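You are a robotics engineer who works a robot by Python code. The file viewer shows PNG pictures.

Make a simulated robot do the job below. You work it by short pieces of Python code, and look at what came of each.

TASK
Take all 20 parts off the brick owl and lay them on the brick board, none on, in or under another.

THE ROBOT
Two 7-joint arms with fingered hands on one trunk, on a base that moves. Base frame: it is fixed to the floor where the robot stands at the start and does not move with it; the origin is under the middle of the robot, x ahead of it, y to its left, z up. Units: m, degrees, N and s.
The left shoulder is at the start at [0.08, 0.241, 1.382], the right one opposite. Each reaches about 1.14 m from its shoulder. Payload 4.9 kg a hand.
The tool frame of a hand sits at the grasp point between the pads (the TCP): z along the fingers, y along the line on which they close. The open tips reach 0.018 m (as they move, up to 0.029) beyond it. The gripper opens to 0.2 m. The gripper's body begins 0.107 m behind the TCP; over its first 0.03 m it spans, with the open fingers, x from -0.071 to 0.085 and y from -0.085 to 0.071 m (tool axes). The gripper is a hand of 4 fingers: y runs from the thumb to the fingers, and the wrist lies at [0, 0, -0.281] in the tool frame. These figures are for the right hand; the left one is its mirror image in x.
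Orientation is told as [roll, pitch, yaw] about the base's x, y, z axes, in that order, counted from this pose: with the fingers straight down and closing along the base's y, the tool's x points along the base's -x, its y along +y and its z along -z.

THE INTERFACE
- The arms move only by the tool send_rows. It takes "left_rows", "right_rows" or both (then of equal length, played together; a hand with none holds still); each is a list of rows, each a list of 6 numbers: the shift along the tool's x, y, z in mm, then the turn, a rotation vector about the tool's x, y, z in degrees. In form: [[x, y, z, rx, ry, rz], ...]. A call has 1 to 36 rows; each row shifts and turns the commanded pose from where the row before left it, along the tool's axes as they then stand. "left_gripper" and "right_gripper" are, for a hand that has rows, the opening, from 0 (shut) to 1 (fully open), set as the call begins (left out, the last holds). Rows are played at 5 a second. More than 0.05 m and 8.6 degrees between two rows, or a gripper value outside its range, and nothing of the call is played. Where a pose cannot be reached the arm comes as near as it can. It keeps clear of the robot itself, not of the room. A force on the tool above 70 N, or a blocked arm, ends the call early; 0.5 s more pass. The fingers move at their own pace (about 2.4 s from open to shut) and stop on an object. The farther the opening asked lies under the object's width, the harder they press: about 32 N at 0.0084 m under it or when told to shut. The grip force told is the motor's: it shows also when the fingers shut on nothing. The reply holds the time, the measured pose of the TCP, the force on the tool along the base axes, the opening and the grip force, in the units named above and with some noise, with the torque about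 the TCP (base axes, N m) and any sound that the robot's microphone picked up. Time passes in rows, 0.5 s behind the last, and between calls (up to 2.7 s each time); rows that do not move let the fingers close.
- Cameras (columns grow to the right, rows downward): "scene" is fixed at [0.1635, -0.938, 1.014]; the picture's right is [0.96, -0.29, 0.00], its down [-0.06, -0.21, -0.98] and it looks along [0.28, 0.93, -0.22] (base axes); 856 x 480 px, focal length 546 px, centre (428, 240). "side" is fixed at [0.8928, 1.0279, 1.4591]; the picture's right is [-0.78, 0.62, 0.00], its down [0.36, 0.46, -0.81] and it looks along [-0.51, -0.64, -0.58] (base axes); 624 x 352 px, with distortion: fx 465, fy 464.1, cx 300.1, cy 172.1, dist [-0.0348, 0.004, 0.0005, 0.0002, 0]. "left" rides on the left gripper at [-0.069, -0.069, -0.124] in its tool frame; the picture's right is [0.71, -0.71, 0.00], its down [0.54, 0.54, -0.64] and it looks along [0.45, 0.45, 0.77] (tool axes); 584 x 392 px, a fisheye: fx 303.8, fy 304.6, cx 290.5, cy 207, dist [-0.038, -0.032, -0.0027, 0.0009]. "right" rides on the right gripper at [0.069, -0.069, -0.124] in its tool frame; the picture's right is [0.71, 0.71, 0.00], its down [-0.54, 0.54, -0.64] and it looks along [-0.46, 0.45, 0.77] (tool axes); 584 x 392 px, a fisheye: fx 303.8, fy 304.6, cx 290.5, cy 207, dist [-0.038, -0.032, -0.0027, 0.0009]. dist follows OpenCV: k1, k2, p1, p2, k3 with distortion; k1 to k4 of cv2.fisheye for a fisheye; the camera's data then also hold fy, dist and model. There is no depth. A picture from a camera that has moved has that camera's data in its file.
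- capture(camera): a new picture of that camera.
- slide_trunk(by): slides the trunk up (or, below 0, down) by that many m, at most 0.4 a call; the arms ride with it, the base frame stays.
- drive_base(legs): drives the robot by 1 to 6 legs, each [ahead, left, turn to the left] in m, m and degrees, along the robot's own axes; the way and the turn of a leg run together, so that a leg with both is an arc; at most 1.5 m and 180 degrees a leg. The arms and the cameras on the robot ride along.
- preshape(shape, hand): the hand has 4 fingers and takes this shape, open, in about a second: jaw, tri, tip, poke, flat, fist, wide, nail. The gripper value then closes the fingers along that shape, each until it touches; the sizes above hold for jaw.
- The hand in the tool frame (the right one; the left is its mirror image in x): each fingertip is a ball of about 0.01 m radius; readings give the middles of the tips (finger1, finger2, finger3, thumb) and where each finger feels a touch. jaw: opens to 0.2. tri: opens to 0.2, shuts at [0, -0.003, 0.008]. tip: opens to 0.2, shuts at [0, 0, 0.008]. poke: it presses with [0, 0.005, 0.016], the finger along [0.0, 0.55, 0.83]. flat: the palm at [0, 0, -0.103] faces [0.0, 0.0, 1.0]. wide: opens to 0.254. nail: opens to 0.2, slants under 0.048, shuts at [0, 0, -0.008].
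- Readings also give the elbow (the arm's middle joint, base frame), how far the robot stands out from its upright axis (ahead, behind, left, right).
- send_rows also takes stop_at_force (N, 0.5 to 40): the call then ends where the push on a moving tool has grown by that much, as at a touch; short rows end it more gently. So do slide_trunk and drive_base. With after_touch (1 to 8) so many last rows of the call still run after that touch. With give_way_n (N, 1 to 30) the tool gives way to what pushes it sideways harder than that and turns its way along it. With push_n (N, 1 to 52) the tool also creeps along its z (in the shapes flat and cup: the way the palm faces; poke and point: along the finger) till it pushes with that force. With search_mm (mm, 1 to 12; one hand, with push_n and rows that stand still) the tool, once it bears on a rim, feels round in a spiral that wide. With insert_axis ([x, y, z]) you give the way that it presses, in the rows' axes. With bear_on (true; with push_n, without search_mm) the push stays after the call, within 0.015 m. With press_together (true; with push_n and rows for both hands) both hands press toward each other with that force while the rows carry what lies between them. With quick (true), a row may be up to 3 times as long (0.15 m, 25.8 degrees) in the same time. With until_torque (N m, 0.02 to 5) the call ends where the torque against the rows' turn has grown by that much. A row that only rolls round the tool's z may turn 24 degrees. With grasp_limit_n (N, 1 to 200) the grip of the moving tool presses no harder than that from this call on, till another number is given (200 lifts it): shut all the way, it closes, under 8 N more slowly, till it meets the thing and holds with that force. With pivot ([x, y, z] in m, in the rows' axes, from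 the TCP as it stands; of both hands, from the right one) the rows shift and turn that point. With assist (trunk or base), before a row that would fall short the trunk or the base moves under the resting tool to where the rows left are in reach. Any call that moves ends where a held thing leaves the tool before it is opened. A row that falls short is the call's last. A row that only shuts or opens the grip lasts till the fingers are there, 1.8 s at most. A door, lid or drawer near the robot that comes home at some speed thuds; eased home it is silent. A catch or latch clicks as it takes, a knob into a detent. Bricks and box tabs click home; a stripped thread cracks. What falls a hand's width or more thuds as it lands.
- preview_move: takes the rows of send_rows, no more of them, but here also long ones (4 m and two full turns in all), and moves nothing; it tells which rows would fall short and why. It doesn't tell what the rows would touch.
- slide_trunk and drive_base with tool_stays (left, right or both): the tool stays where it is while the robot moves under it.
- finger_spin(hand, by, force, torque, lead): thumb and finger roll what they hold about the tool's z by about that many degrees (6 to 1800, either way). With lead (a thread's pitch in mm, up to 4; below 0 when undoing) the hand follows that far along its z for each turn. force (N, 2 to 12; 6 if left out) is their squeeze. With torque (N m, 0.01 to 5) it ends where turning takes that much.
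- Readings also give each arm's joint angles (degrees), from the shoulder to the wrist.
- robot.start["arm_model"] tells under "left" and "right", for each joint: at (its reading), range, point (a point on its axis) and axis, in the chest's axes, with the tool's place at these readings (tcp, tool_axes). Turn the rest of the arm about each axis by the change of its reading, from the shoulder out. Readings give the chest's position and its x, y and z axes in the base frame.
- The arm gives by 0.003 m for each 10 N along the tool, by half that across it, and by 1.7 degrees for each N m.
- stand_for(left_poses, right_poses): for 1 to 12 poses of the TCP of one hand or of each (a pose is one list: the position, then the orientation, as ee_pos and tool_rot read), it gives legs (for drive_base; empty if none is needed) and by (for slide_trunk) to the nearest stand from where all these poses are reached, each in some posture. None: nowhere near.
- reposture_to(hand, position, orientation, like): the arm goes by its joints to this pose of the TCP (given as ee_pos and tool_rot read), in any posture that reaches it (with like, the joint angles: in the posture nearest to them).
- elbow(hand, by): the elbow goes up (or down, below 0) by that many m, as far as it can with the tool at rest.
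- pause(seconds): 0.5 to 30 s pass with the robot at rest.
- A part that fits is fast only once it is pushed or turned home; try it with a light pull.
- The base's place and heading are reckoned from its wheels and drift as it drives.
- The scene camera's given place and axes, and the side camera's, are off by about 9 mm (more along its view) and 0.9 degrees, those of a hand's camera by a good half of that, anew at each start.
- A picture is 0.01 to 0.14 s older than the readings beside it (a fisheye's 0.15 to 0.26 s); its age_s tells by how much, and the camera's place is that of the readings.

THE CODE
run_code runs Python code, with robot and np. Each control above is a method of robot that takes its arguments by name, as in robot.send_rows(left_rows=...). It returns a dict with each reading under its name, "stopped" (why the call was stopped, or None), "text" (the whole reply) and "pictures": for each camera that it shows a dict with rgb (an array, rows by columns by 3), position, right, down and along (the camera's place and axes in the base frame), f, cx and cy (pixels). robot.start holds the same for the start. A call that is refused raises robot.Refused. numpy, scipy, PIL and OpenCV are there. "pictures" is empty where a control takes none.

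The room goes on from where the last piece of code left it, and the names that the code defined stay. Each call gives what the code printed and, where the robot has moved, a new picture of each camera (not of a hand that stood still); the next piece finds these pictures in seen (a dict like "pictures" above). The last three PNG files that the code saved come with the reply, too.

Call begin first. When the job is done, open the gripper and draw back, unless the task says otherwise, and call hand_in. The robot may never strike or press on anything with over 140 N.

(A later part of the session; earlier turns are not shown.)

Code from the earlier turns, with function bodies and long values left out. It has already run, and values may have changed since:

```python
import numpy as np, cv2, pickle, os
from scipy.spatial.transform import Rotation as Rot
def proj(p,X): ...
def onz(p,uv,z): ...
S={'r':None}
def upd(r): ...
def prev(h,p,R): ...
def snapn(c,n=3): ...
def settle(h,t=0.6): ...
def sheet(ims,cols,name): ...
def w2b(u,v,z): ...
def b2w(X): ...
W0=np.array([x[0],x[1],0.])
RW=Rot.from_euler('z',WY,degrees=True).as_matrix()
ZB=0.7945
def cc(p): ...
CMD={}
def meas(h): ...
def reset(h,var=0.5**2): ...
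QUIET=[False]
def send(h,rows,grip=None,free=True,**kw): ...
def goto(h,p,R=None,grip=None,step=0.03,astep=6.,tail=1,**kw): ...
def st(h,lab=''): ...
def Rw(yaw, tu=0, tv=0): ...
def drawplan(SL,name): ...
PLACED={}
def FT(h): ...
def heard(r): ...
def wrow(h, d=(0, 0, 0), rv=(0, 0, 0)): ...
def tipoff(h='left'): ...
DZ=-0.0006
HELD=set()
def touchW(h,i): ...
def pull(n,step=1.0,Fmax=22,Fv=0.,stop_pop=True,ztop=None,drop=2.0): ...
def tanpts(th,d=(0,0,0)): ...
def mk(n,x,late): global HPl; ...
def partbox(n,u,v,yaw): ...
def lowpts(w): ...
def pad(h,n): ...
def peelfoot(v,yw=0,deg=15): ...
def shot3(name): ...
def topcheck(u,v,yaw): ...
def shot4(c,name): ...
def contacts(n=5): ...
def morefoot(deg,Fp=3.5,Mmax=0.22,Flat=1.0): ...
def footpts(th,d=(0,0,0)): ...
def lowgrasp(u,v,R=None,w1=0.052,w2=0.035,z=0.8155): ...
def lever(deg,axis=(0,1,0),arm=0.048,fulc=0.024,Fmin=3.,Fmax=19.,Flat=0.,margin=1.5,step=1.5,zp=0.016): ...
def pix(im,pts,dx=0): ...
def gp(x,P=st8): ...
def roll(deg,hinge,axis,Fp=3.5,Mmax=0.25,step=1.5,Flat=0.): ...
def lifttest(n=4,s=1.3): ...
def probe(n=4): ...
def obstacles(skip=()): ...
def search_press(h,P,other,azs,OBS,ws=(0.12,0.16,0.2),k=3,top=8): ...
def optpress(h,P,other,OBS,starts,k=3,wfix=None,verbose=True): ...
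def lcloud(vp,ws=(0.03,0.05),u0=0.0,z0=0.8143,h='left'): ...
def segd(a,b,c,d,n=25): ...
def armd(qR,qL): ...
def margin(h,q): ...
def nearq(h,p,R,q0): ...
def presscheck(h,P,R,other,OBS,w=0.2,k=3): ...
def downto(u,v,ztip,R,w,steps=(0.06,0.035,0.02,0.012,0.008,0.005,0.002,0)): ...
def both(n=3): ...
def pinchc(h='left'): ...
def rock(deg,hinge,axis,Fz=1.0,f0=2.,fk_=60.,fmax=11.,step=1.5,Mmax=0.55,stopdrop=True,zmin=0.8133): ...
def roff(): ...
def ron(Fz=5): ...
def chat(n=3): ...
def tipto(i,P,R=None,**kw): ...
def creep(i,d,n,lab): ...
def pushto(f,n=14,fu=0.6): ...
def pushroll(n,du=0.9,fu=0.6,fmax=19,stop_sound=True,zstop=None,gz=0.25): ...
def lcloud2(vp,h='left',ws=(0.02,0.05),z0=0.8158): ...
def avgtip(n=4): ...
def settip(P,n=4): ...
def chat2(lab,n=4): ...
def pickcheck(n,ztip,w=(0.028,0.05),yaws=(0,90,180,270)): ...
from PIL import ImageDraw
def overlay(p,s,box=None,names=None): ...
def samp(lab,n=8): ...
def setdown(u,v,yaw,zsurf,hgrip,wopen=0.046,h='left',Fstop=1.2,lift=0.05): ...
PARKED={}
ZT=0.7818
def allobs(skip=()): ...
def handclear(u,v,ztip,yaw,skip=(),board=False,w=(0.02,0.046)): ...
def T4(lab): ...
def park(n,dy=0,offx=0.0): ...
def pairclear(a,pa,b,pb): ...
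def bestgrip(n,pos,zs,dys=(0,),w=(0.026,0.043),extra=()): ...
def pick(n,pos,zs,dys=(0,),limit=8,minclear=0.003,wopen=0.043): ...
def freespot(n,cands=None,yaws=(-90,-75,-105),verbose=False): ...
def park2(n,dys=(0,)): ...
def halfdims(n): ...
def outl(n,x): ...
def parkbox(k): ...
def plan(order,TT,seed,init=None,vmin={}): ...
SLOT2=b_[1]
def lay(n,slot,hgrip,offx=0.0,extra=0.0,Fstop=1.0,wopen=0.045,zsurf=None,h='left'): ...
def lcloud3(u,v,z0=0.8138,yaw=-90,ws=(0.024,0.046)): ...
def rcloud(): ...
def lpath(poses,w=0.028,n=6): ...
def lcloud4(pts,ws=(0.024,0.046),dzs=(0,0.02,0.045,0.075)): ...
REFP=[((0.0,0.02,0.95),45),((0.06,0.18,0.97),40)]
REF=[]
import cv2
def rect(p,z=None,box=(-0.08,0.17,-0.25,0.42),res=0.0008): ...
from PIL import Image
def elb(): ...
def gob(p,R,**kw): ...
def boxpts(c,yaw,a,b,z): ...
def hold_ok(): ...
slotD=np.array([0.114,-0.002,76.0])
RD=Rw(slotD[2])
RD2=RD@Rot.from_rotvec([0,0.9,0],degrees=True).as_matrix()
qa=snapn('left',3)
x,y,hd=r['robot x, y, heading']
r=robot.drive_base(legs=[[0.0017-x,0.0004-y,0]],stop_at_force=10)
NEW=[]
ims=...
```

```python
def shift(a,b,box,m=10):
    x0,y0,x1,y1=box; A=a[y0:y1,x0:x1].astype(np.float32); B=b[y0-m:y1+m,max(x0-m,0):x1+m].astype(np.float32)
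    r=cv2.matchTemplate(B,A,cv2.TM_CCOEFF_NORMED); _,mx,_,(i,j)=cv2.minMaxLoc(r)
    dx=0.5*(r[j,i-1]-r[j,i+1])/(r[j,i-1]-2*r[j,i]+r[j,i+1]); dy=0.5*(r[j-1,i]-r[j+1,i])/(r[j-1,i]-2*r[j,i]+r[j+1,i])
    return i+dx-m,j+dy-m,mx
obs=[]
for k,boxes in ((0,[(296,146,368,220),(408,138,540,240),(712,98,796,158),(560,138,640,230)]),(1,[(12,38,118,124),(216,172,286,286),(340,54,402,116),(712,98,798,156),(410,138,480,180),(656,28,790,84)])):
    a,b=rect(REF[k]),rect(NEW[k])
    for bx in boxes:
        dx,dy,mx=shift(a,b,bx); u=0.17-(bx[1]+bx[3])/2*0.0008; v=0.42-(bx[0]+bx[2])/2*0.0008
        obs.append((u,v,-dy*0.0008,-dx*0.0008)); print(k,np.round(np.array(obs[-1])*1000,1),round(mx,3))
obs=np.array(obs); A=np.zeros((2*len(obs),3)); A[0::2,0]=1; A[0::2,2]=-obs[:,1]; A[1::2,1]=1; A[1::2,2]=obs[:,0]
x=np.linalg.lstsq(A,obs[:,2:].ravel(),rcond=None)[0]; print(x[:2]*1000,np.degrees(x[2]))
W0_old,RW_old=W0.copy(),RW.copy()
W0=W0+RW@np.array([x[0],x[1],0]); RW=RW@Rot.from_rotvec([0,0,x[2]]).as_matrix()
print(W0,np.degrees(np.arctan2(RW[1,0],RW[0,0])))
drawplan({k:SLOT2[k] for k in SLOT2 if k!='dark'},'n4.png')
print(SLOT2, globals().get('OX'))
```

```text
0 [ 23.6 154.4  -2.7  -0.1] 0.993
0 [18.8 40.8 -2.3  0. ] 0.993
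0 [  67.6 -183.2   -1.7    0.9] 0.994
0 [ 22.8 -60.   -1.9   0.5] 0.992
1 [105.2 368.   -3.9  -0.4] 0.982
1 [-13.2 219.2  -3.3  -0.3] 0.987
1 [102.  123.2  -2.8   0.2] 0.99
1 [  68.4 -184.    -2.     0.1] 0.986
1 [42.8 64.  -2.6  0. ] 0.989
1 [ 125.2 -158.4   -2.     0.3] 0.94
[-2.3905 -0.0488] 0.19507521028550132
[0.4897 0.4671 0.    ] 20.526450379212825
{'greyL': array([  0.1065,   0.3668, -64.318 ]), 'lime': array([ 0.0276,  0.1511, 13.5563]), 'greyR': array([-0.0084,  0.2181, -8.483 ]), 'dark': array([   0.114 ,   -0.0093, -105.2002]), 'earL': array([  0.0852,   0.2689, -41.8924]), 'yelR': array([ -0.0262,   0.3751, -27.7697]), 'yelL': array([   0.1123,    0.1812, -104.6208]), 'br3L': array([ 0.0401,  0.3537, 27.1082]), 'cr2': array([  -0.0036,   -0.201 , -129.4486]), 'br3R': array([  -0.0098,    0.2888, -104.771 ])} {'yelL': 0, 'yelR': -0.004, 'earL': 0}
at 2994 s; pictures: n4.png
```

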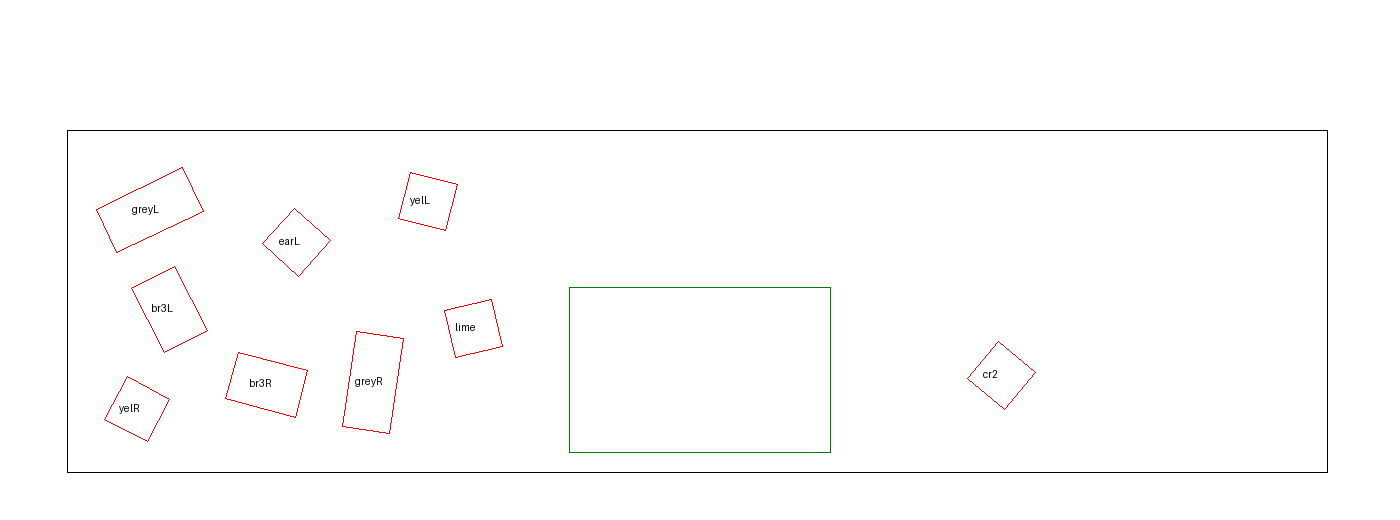

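```python
order=['earL','yelR','yelL','br3L','cr2','br3R']
bak=dict(PLACED); bakP=dict(PARKED)
for n in order:
    s=SLOT2[n]; PARKED.pop(n)
    print(n,s,'clear %.1f'%(handclear(s[0],s[1],ZB+0.0115,s[2],skip=(n,))*1000)); PLACED[n]=s
PLACED.clear(); PLACED.update(bak); PARKED.clear(); PARKED.update(bakP)
def overlayP(p,s,box=None):
    im=overlay(p,s,box); box=box or (0,0,0,0); q=cc(p); d=ImageDraw.Draw(im)
    for n in PARKED:
        u,v,y,a,b,z0,z1=partbox(n,*PARKED[n]); c,s_=np.cos(np.radians(PARKED[n][2])),np.sin(np.radians(PARKED[n][2]))
        for zz in (ZT,ZT+0.0192):
            pts=[w2b(u+c*i*a-s_*j*b,v+s_*i*a+c*j*b,zz) for i,j in ((1,1),(1,-1),(-1,-1),(-1,1),(1,1))]
            P2=[((x+.5-box[0])*s,(y_+.5-box[1])*s) for x,y_ in proj(q,pts)]; d.line(P2,fill=(255,0,255))
        d.text(P2[0],n,fill=(0,0,0))
    return im
goto('left',w2b(0.15,0.05,0.96),Rw(-20),step=0.025)
goto('left',w2b(0.2,0.02,0.95),Rw(-85),step=0.025); settle('left',0.6); elb()
qa=snapn('left',3); overlayP(qa,2.5).save('n5.png')
```

```text
earL [  0.0852   0.2689 -41.8924] clear 7.6
yelR [ -0.0262   0.3751 -27.7697] clear 11.1
yelL [   0.1123    0.1812 -104.6208] clear 14.6
br3L [ 0.0401  0.3537 27.1082] clear 15.6
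cr2 [  -0.0036   -0.201  -129.4486] clear 17.0
br3R [  -0.0098    0.2888 -104.771 ] clear 14.4
  elbow [0.52  0.176 1.307] W [-0.074 -0.283  1.307] J [-13.0, 82.3, 99.2, 86.9, -82.5, -80.4, -49.7] trunk [-0.393, 0.447]
at 3000 s; pictures: scene, left, side, n5.png
```

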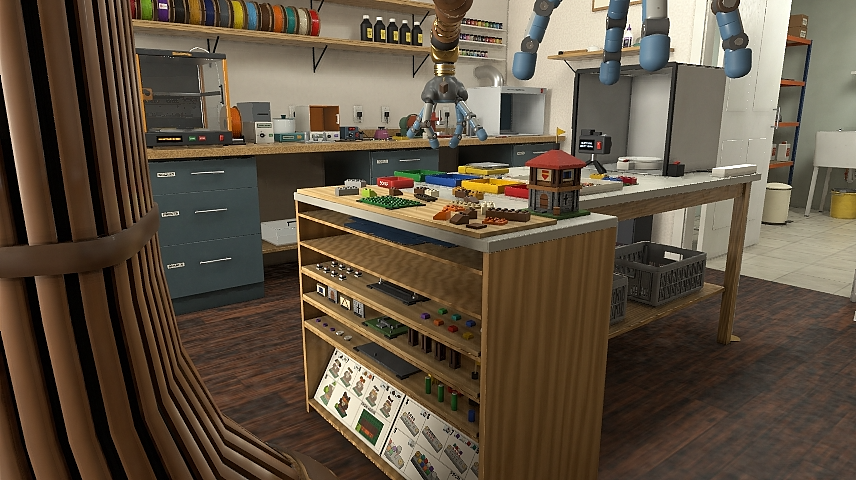

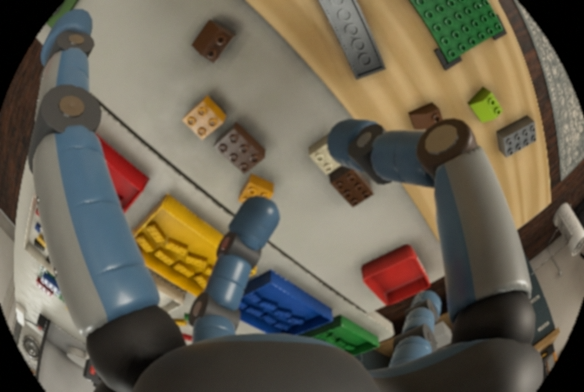

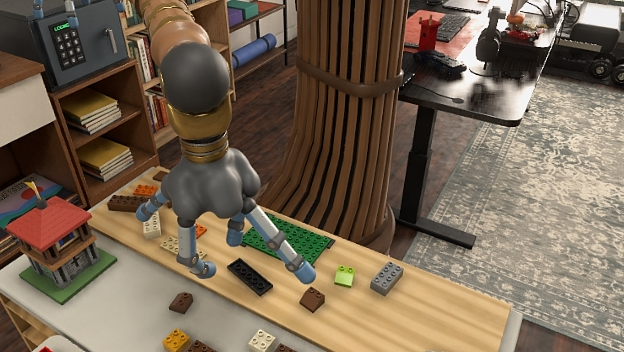

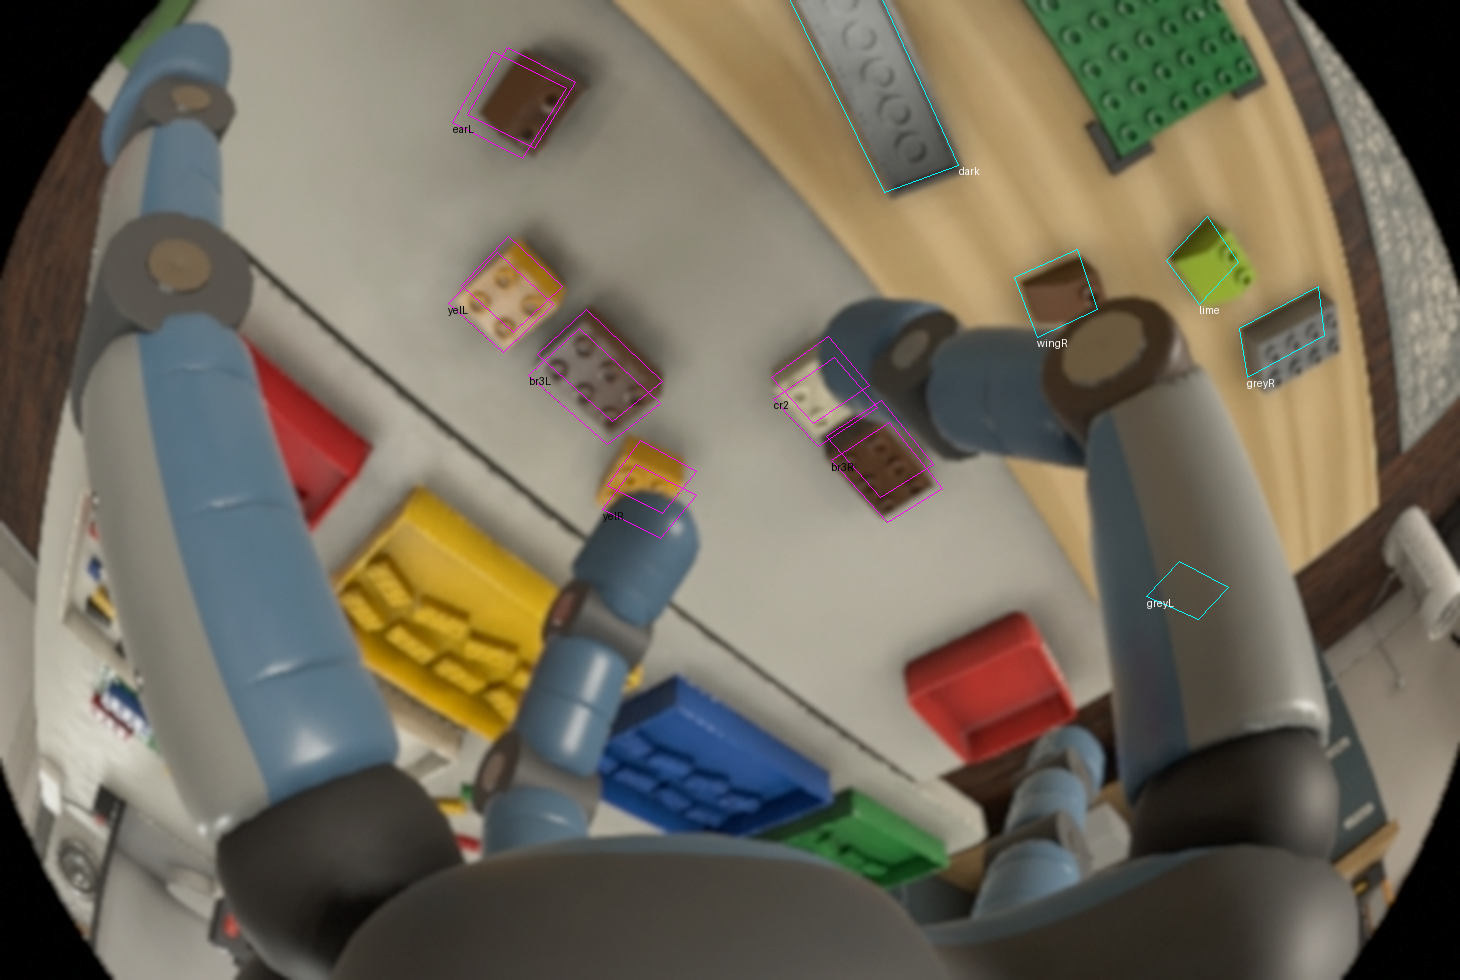

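```python
def lay2(n,slot,hgrip=0.0125,offx=0.0,wopen=0.044,over=2,h='left'):
    u,v,yaw=slot; R=Rw(yaw); c=CMD[h]; ex=RW.T@R[:,0]; ey=RW.T@R[:,1]; P=np.array([u,v,0])-ex*offx-ey*tipoff(h)
    goto(h,np.r_[c['p'][:2],max(c['p'][2],0.895)],step=0.015); goto(h,w2b(P[0],P[1],0.895),R,step=0.022,astep=7)
    if S['r'][h+'_grip_width']<0.02: st(h,'LOST?'); return False
    z0=ZB+hgrip+0.008
    for dz,s_ in ((0.02,0.015),(0.003,0.005)):
        r=goto(h,w2b(P[0],P[1],z0+dz),R,step=s_,stop_at_force=3)
        if r['stopped']: st(h,'touched early'); return False
    QUIET[0]=True; o=[]
    for i in range(3+over):
        r=send(h,[wrow(h,(0,0,-1.0))]+[[0]*6]*3,free=False); f=FT(h)[0][2]; t=r.get(h+'_touch'); ok=bool(t and t[1] and t[3])
        o.append((round(float(f),1),round(r[h+'_grip_width']*1000,1),ok))
        if f>0.9 or not ok or r['stopped']: break
    print('down',o,'tip above surface %.1f'%((pinchc(h)[2]-ZB)*1000))
    send(h,[[0]*6]*3,grip=wopen/0.2,free=False); hs=heard(S['r']); send(h,[wrow(h,(0,0,4))]*3+[wrow(h,(0,0,12))]*6,free=False); QUIET[0]=False; st(h,str(hs+heard(S['r'])))
    PLACED[n]=np.array(slot,float); PARKED.pop(n,None); HELD.discard(n); reset(h); return True
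def look(name,z=None):
    settle('left',0.5); q=snapn('left',3); overlayP(q,2.0).save(name); return q
pos=np.array(PARKED['earL']); d=np.array([np.cos(np.radians(-75)),np.sin(np.radians(-75))])
pe=(pos[0]-0.0015-0.003*d[0],pos[1]-0.003*d[1],-75)
print(bestgrip('earL',pe,ZT))
print(DZ, tipoff('left'))
```

```text
(np.float64(0.004499999999999957), np.float64(0.012872606840663211), np.float64(0.002499999999999957), -75, 0, 0, array([ 0.2202, -0.0771,  0.7943]))
-0.0006 0.00030000000000000165
at 3000 s; pictures: none, as the robot has not moved
```

```python
o=pick('earL',pe,ZT)
q,s1=shot4((pe[0],pe[1],ZT+0.06),'n6.png')
```

```text
earL [  4.5  12.9   2.5 -75.    0.    0. ]
at t=3007.3 cmd=[220.3 -77.2 800.9] W=[221.  -78.3 801. ] rpy=[  0.    0.2 -75.2] F=[ 0.2 -0.2  0.1] T=[ 0.   -0.02  0.02] w=42.9 g=0.0 touch=None
shut t=3009.2 cmd=[220.3 -77.2 800.9] W=[221.  -78.2 801. ] rpy=[  0.    0.2 -75.2] F=[-0.1  0.   0.2] T=[-0.02 -0.02  0.01] w=29.9 g=8.0 touch=[None, [0.3, 16.4, 6.8], None, [-0.6, -15.2, 7.4]]
 t=3011.1 cmd=[220.3 -77.2 852.9] W=[220.9 -76.8 853.2] rpy=[ -0.3  -0.2 -75.2] F=[-0.6 -0.7  0.5] T=[0.03 0.01 0.03] w=29.9 g=8.0 touch=[None, [0.7, 17.4, 6.7], None, [-0.1, -14.5, 8.7]]
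at 3012 s; pictures: scene, left, side, n6.png
```

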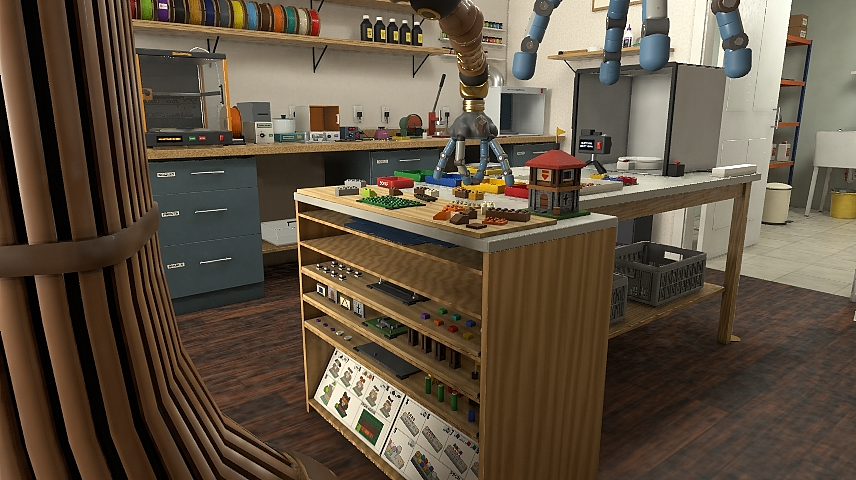

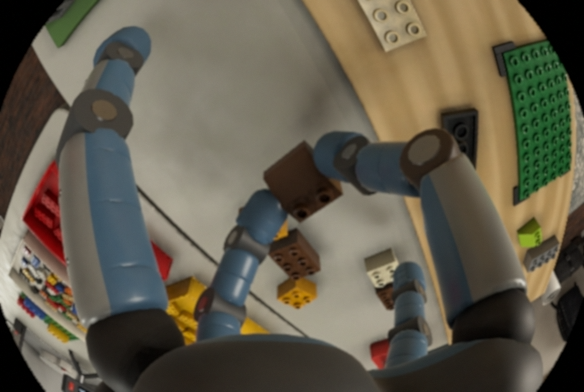

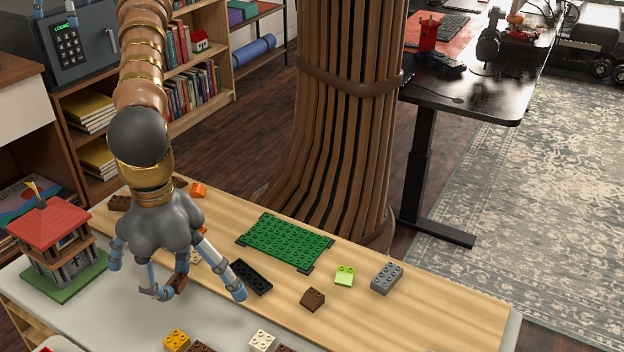

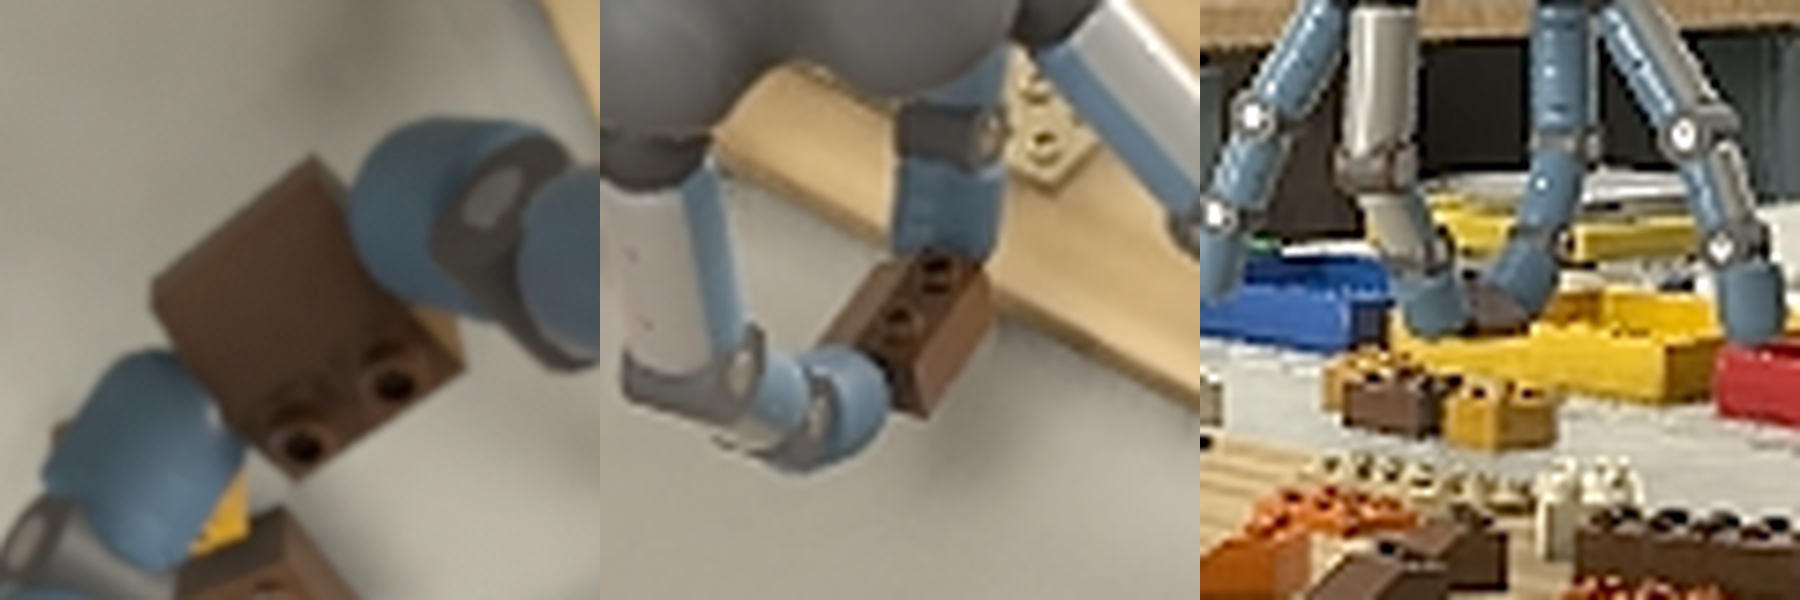

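```python
ok=lay2('earL',SLOT2['earL'],hgrip=0.0111,offx=-0.003); print(ok)
q=look('n7.png')
```

```text
down [(-0.4, 29.9, True), (0.1, 29.9, True), (-0.4, 29.9, True), (-0.1, 29.9, True), (0.1, 29.4, True)] tip above surface 9.9
[] t=3030.0 cmd=[ 82.4 270.2 895.5] W=[ 82.6 270.  896.4] rpy=[  0.2  -0.  -41.7] F=[1.  0.4 0.3] T=[-0.01  0.03 -0.01] w=44.7 g=0.1 touch=None
True
at 3030 s; pictures: scene, left, side, n7.png
```

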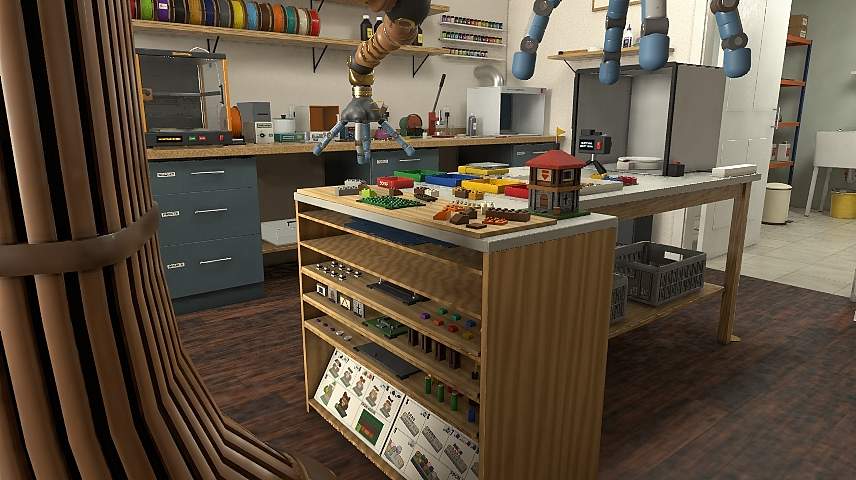

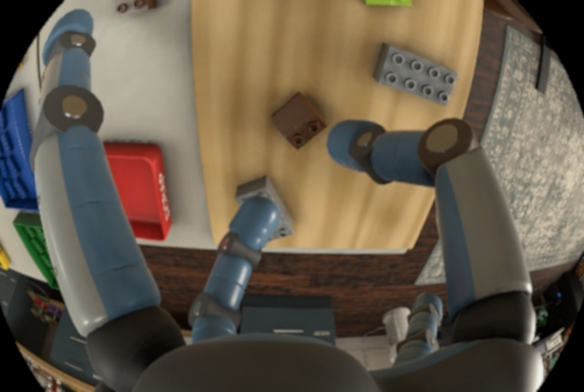

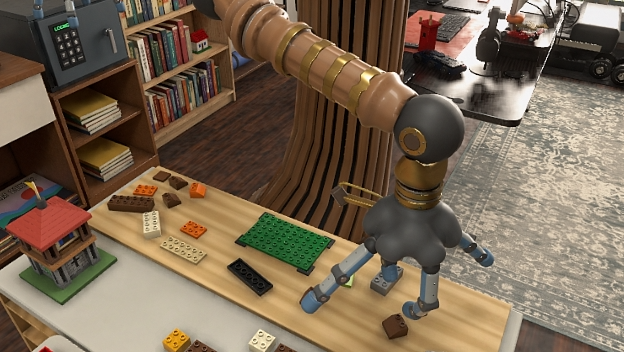

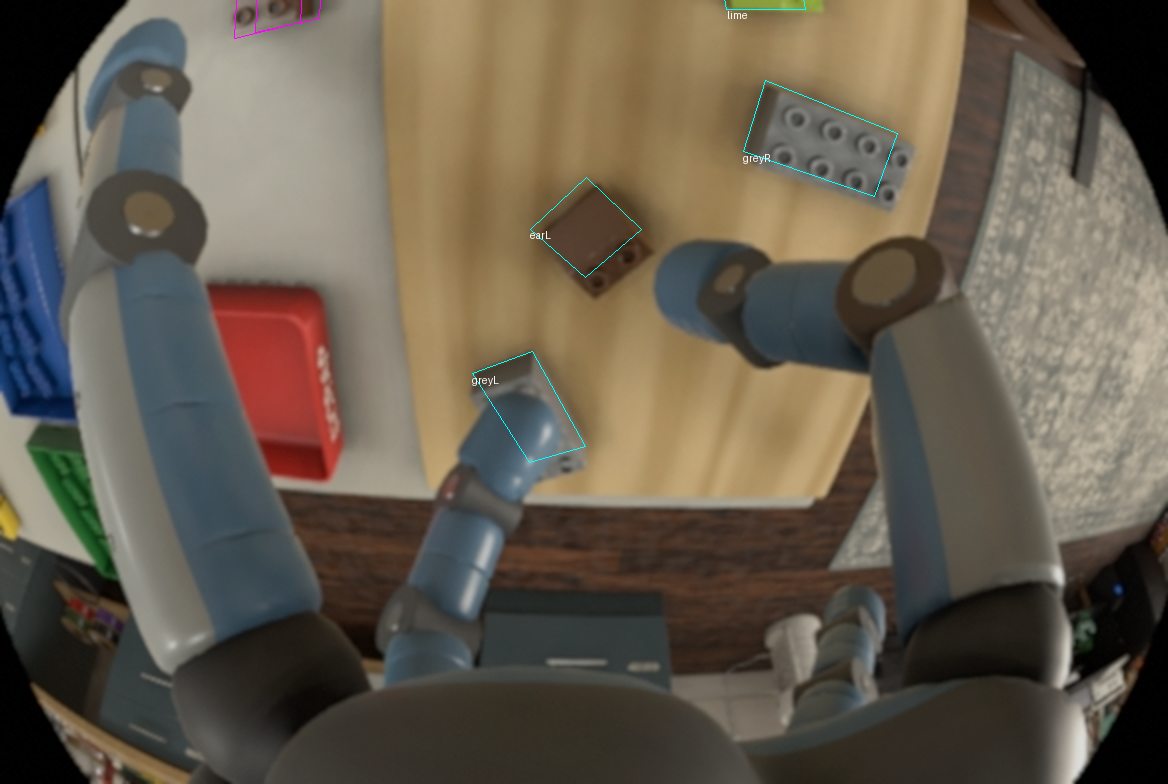

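```python
def hover(n,z=0.875,yaw=None,name=None):
    u,v,y=PARKED[n]; y=y if yaw is None else yaw
    goto('left',np.r_[CMD['left']['p'][:2],max(CMD['left']['p'][2],0.895)],step=0.015)
    goto('left',w2b(u,v,0.895),Rw(y),step=0.025,astep=7); goto('left',w2b(u,v,z),Rw(y),step=0.015); settle('left',0.5); q=snapn('left',3)
    b=(u-0.06,u+0.06,v-0.09,v+0.09); res=0.0002
    im=Image.fromarray(rect(q,ZT+0.0192,b,res)); d=ImageDraw.Draw(im)
    for k in PARKED:
        uu,vv,yy,a,bb,z0,z1=partbox(k,*PARKED[k]); c,s_=np.cos(np.radians(PARKED[k][2])),np.sin(np.radians(PARKED[k][2]))
        d.line([((b[3]-(vv+s_*i*a+c*j*bb))/res,(b[1]-(uu+c*i*a-s_*j*bb))/res) for i,j in ((1,1),(1,-1),(-1,-1),(-1,1),(1,1))],fill=(255,0,255))
    if name: im.save(name)
    return q
q=hover('yelR',name='n8.png')
```

```text
at 3035 s; pictures: scene, left, side, n8.png
```

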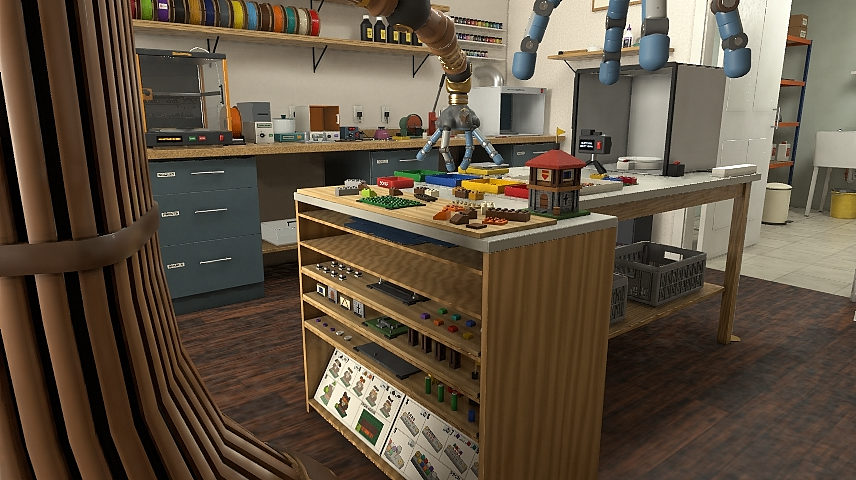

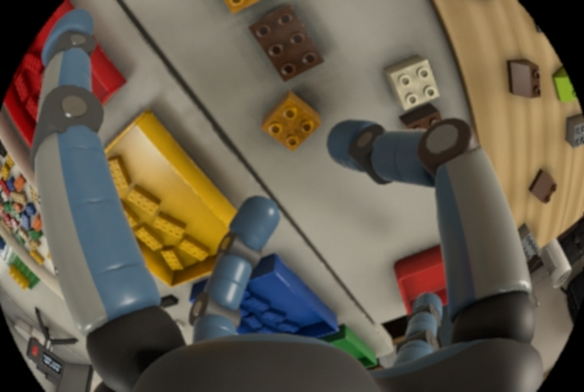

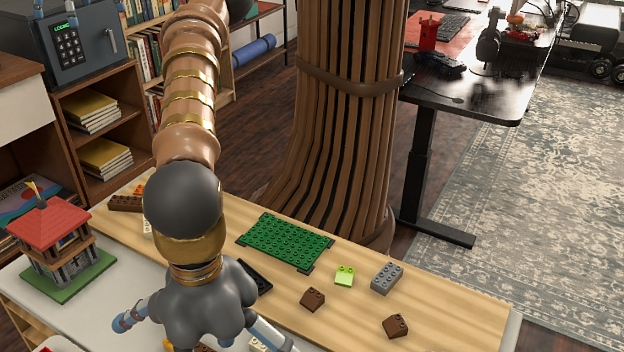

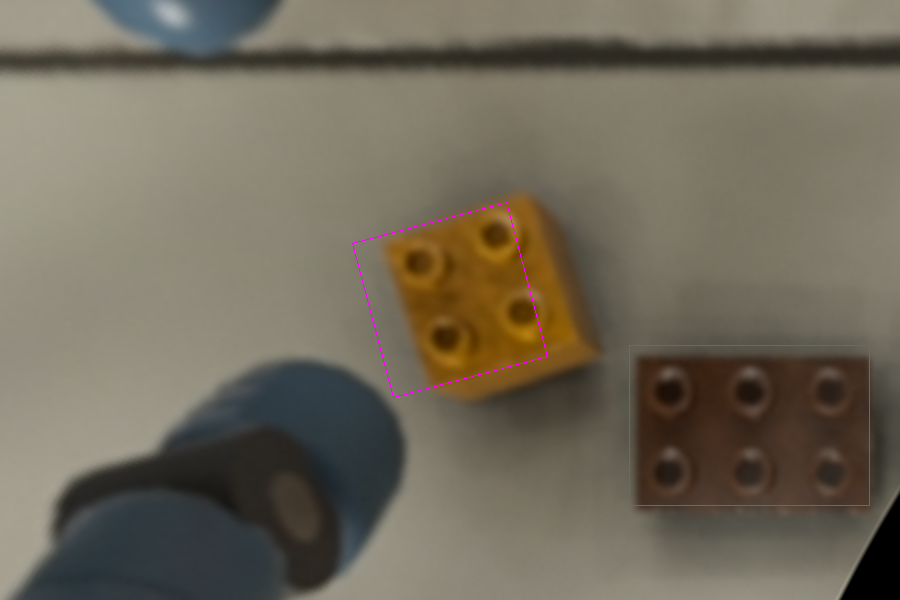

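```python
qq=cc(q)
for uv in [(125,78),(148,112),(240,215),(100,105),(70,5),(275,255)]:
    print(uv,[np.round(b2w(onz(qq,uv,z)[0])[:2],3) for z in (ZT,ZT+0.03)])
PARKED['yelR']=(0.312,0.084,-71.0)
print(bestgrip('yelR',PARKED['yelR'],ZT))
```

```text
(125, 78) [array([ 0.406, -0.022]), array([ 0.387, -0.019])]
(148, 112) [array([0.409, 0.015]), array([0.39 , 0.014])]
(240, 215) [array([0.406, 0.148]), array([0.387, 0.129])]
(100, 105) [array([ 0.444, -0.022]), array([ 0.42 , -0.018])]
(70, 5) [array([ 0.409, -0.132]), array([ 0.39 , -0.113])]
(275, 255) [array([0.407, 0.215]), array([0.388, 0.187])]
(np.float64(0.004499999999999957), np.float64(0.004538877119731052), np.float64(0.002499999999999957), -71.0, 0, 0, array([0.312 , 0.084 , 0.7943]))
at 3035 s; pictures: none, as the robot has not moved
```

```python
o=pick('yelR',PARKED['yelR'],ZT)
if o is not None:
    t=S['r'].get('left_touch')
    if t and t[1] and t[3] and 0.028<S['r']['left_grip_width']<0.033:
        print(lay2('yelR',SLOT2['yelR'],hgrip=0.0111,offx=-o[5]))
q=look('n9.png')
```

```text
yelR [  4.5   4.5   2.5 -71.    0.    0. ]
at t=3043.4 cmd=[312.1  83.9 800.7] W=[312.5  83.6 799.5] rpy=[ -0.2  -0.1 -71.1] F=[ 0.6 -0.5 -0.8] T=[-0.04 -0.01  0.02] w=44.1 g=0.1 touch=None
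shut t=3045.3 cmd=[312.1  83.9 800.7] W=[312.6  83.4 799.6] rpy=[ -0.1  -0.1 -71.1] F=[ 0.1 -0.1  0. ] T=[0. 0. 0.] w=29.6 g=7.9 touch=[None, [0.5, 14.5, 8.1], None, [-0.1, -16.7, 6.7]]
 t=3047.3 cmd=[312.1  83.9 852.7] W=[310.5  83.7 854.3] rpy=[ -0.1  -0.1 -71.1] F=[0.1 0.3 0.3] T=[ 0.04 -0.    0.04] w=29.6 g=8.5 touch=[None, [0.2, 15.1, 7.9], None, [-0.1, -17.1, 6.7]]
down [(0.0, 28.5, True), (0.0, 28.5, True), (-0.2, 28.5, True), (-0.1, 28.5, True), (0.7, 26.8, True)] tip above surface 11.7
[] t=3067.7 cmd=[-26.  376.4 895.9] W=[-27.3 376.3 897. ] rpy=[  0.1  -0.1 -27.7] F=[ 1.4 -0.1  0. ] T=[ 0.04  0.01 -0.02] w=44.5 g=0.1 touch=None
True
at 3068 s; pictures: scene, left, side, n9.png
```

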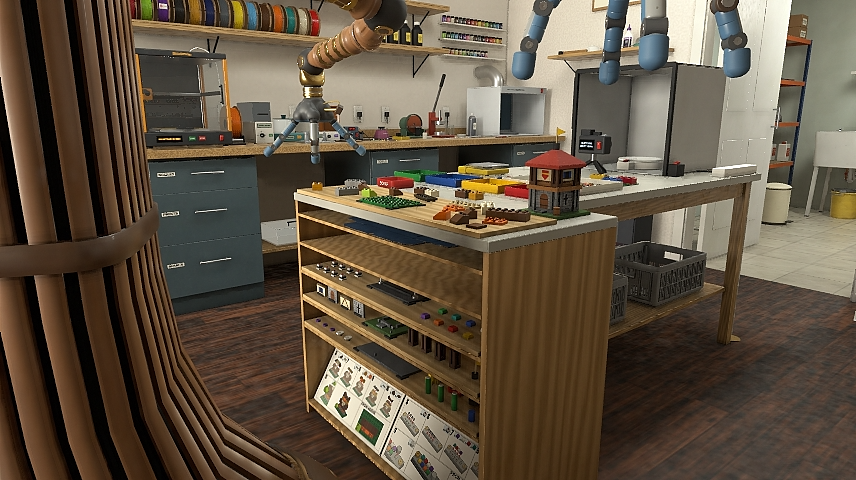

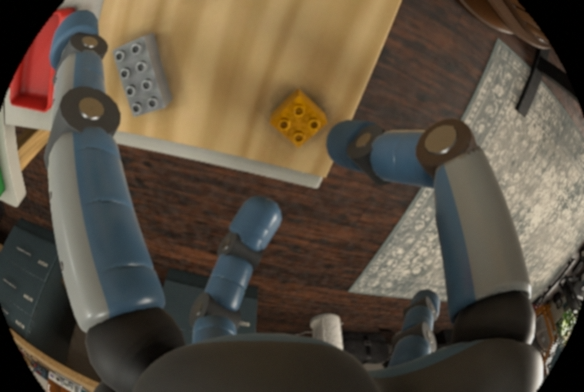

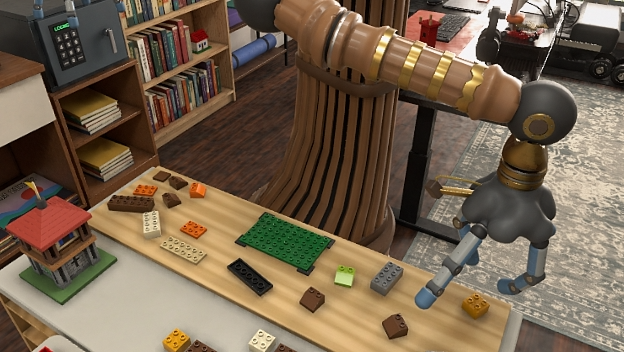

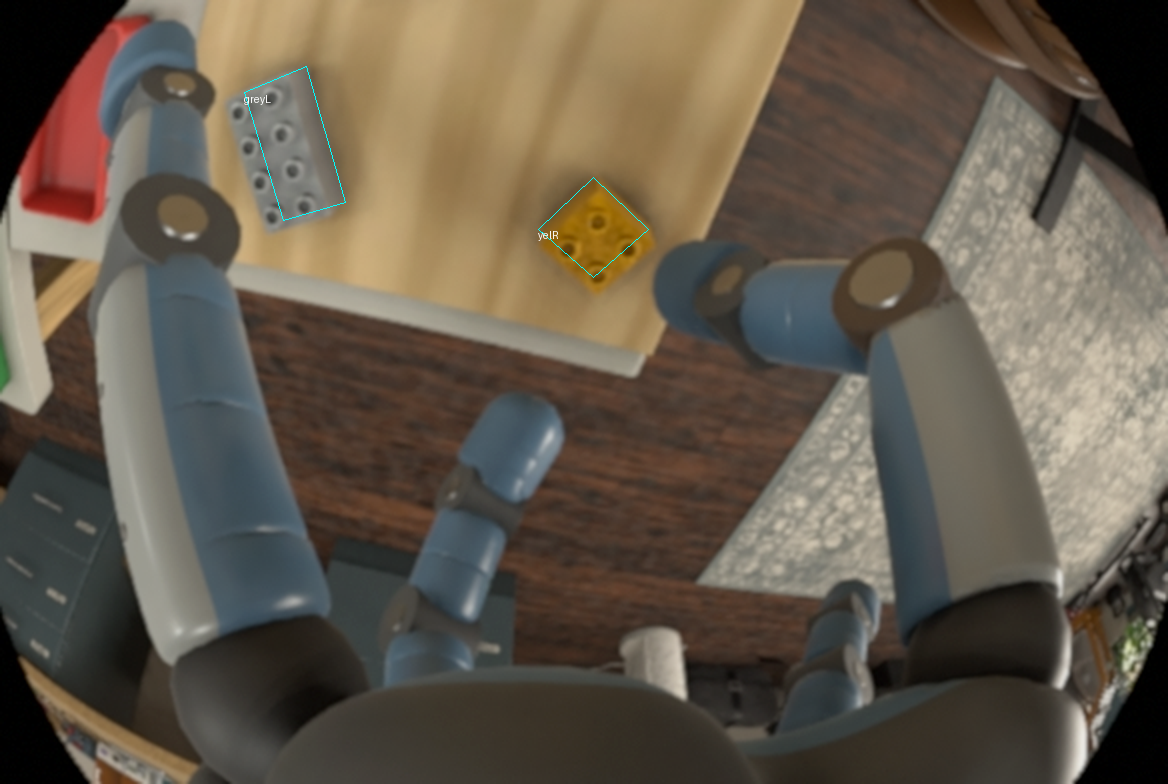

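```python
q=hover('yelL',name='o1.png')
print(bestgrip('yelL',PARKED['yelL'],ZT))
```

```text
(np.float64(0.004499999999999957), np.float64(0.020280497164141407), np.float64(0.002499999999999957), -90, 0, 0, array([ 0.285 , -0.025 ,  0.7943]))
at 3075 s; pictures: scene, left, side, o1.png
```

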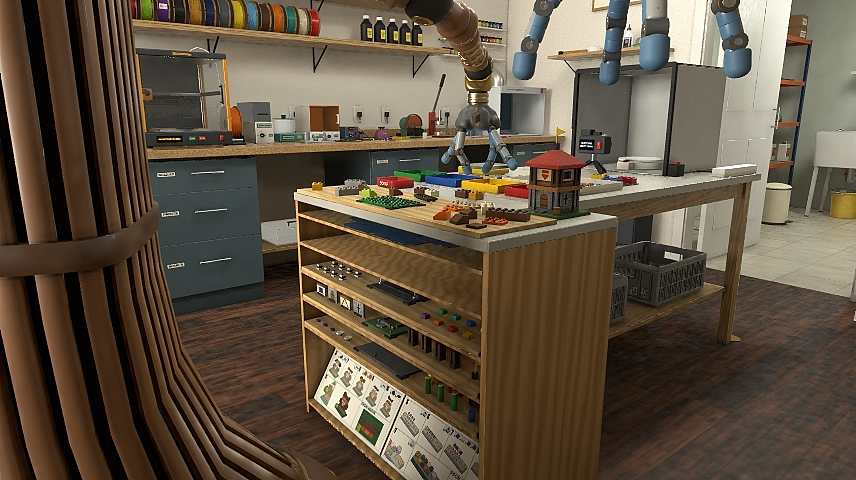

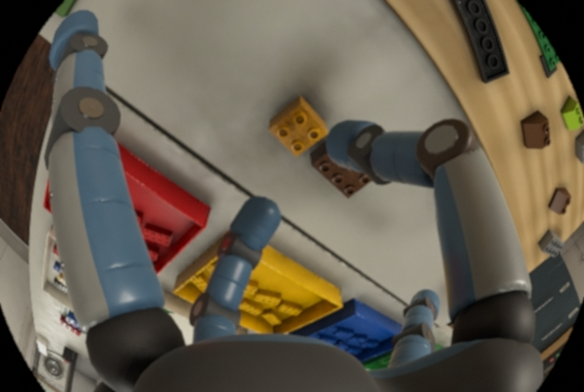

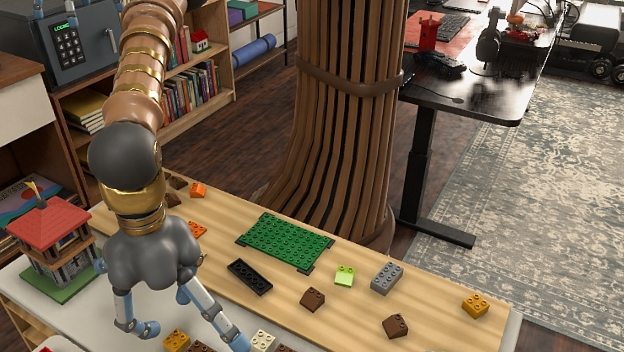

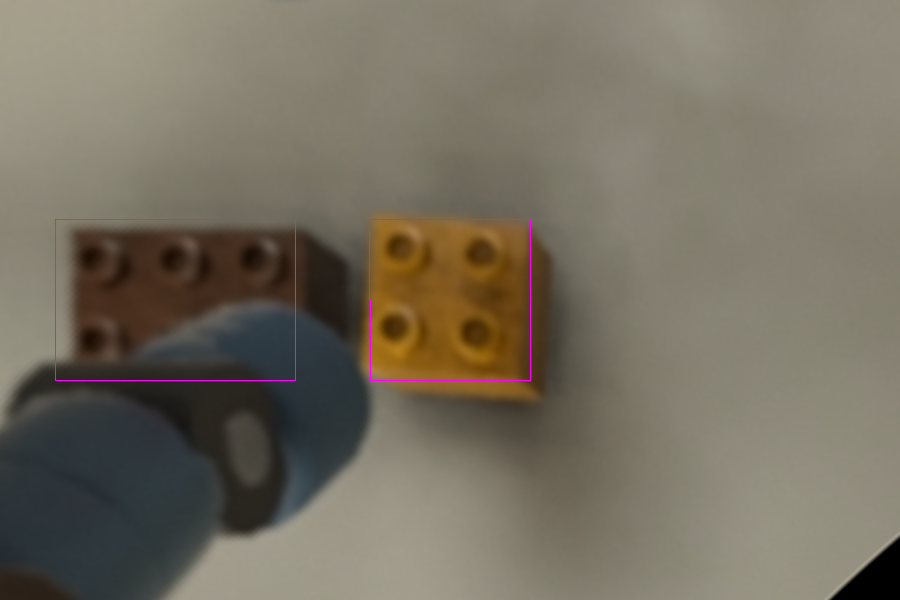

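```python
PARKED['yelL']=(0.2855,-0.025,-93.0)
def transfer(n,name,over=1,**kw):
    o=pick(n,PARKED[n],ZT,**kw)
    if o is not None:
        t=S['r'].get('left_touch')
        if t and t[1] and t[3] and 0.027<S['r']['left_grip_width']<0.033:
            print(lay2(n,SLOT2[n],hgrip=0.0111,offx=-o[5],over=over))
    return look(name)
q=transfer('yelL','o2.png')
```

```text
yelL [  4.5  19.    2.5 -93.    0.    0. ]
at t=3082.7 cmd=[285.5 -25.  801. ] W=[285.9 -25.  802. ] rpy=[ -0.1  -0.1 -93.1] F=[ 0.3 -0.3  0.9] T=[ 0.01 -0.01  0.03] w=44.5 g=0.0 touch=None
shut t=3084.6 cmd=[285.5 -25.  801. ] W=[285.9 -25.1 802.1] rpy=[ -0.1  -0.1 -93. ] F=[ 0.  -0.   0.1] T=[-0.01  0.03 -0.03] w=29.8 g=7.7 touch=[None, [0.4, 17.6, 7.3], None, [-0.2, -14.0, 7.3]]
 t=3086.7 cmd=[285.5 -25.  853. ] W=[285.8 -24.4 853.6] rpy=[ -0.2  -0.1 -93.1] F=[-0.2  0.1  0.1] T=[ 0.02  0.   -0.02] w=29.8 g=8.0 touch=[None, [-0.7, 18.1, 7.5], None, [-0.6, -14.7, 7.5]]
down [(-0.1, 30.3, True), (0.1, 30.3, True), (-0.1, 30.3, True), (-0.3, 30.3, True)] tip above surface 10.1
[] t=3102.7 cmd=[109.9 181.9 896.4] W=[110.  182.1 896.4] rpy=[   0.1   -0.1 -104.8] F=[-0.7 -0.4  1.3] T=[0.   0.   0.05] w=44.3 g=0.0 touch=None
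True
at 3103 s; pictures: scene, left, side, o2.png
```

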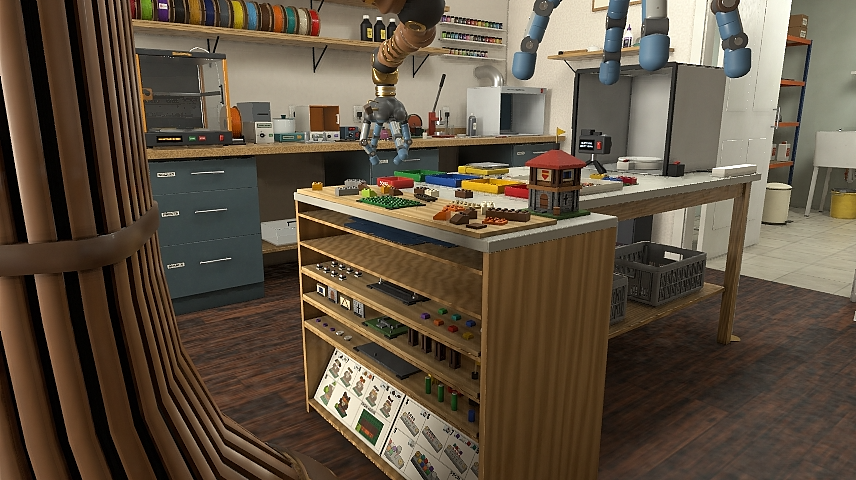

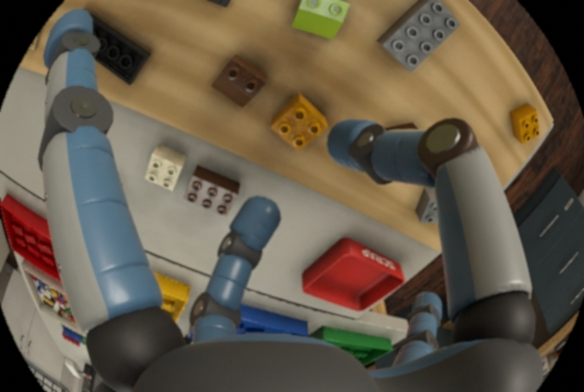

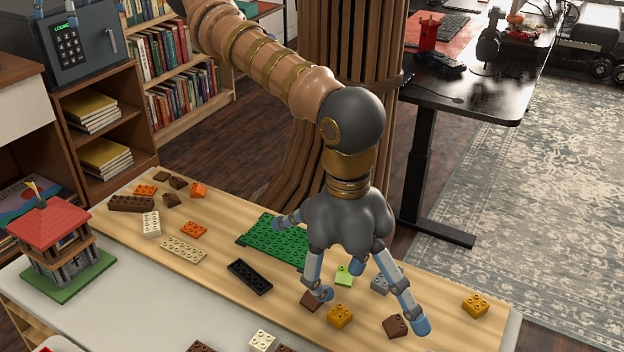

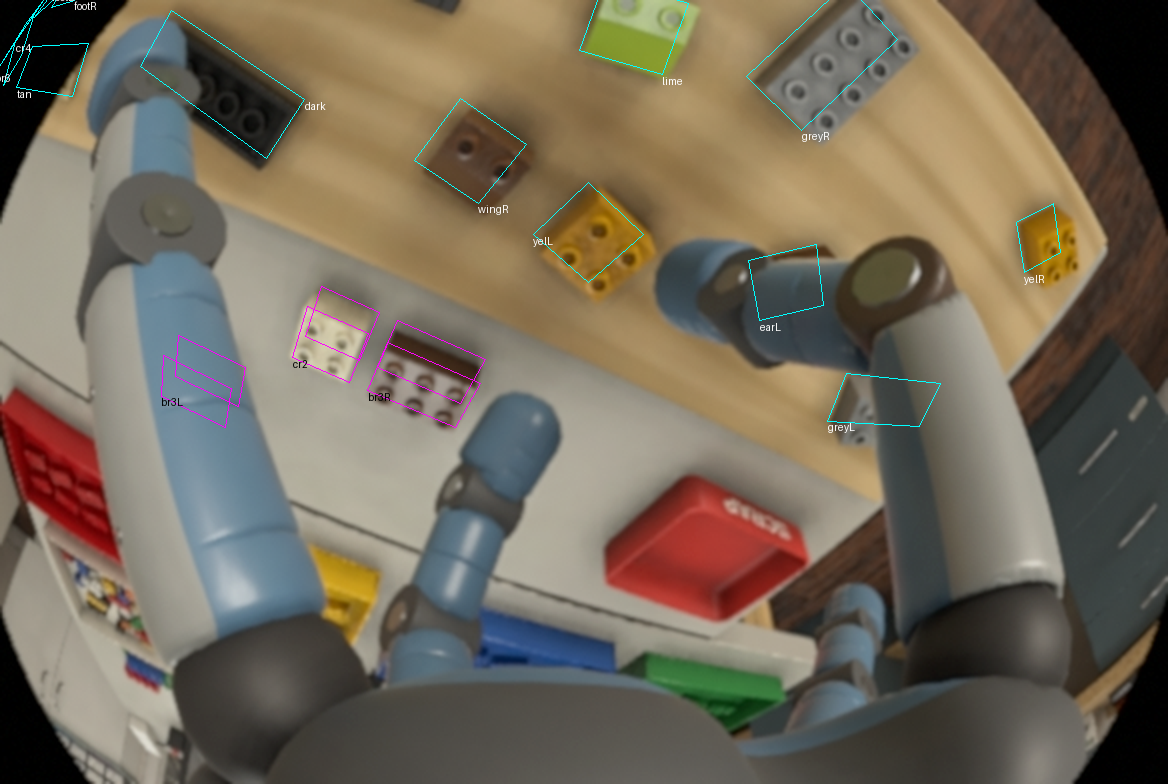

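```python
PARKED['br3L']=(0.2838,0.0285,-90.0)
s=SLOT2['br3L']; print(handclear(s[0],s[1],ZB+0.0111,s[2],skip=('br3L',)), prev('left',w2b(s[0],s[1],0.895),Rw(s[2]))[:30])
q=transfer('br3L','o3.png')
```

```text
0.015557921358005083 every row is in reach
left fin
br3L [  4.5  40.8   2.5 -90.    0.    0. ]
at t=3110.8 cmd=[283.8  28.4 800.9] W=[284.   27.7 800.9] rpy=[ -0.2  -0.2 -90.4] F=[-0.1  0.1 -0.1] T=[-0.03  0.   -0.01] w=44.3 g=0.1 touch=None
shut t=3112.7 cmd=[283.8  28.4 800.9] W=[283.7  27.9 800.1] rpy=[ -0.2  -0.3 -90.4] F=[-0.1 -0.   0.1] T=[0.04 0.02 0.03] w=29.3 g=8.2 touch=[None, [0.2, 14.4, 7.7], None, [0.5, -16.3, 7.0]]
 t=3114.7 cmd=[283.8  28.4 852.9] W=[283.9  27.3 852.5] rpy=[  0.1   0.1 -90.1] F=[0.6 0.3 0.2] T=[-0.02  0.01  0.01] w=29.3 g=7.8 touch=[None, [-0.1, 14.3, 7.9], None, [0.3, -16.0, 6.5]]
down [(0.3, 28.3, True), (0.3, 28.3, True), (-0.2, 28.5, True), (0.1, 28.5, True)] tip above surface 10.0
[] t=3132.4 cmd=[ 40.5 353.8 896.6] W=[ 40.5 353.  897.4] rpy=[-0.1 -0.1 27. ] F=[-0.2  0.2 -0.4] T=[-0.04  0.01  0.02] w=44.9 g=0.1 touch=None
True
at 3133 s; pictures: scene, left, side, o3.png
```

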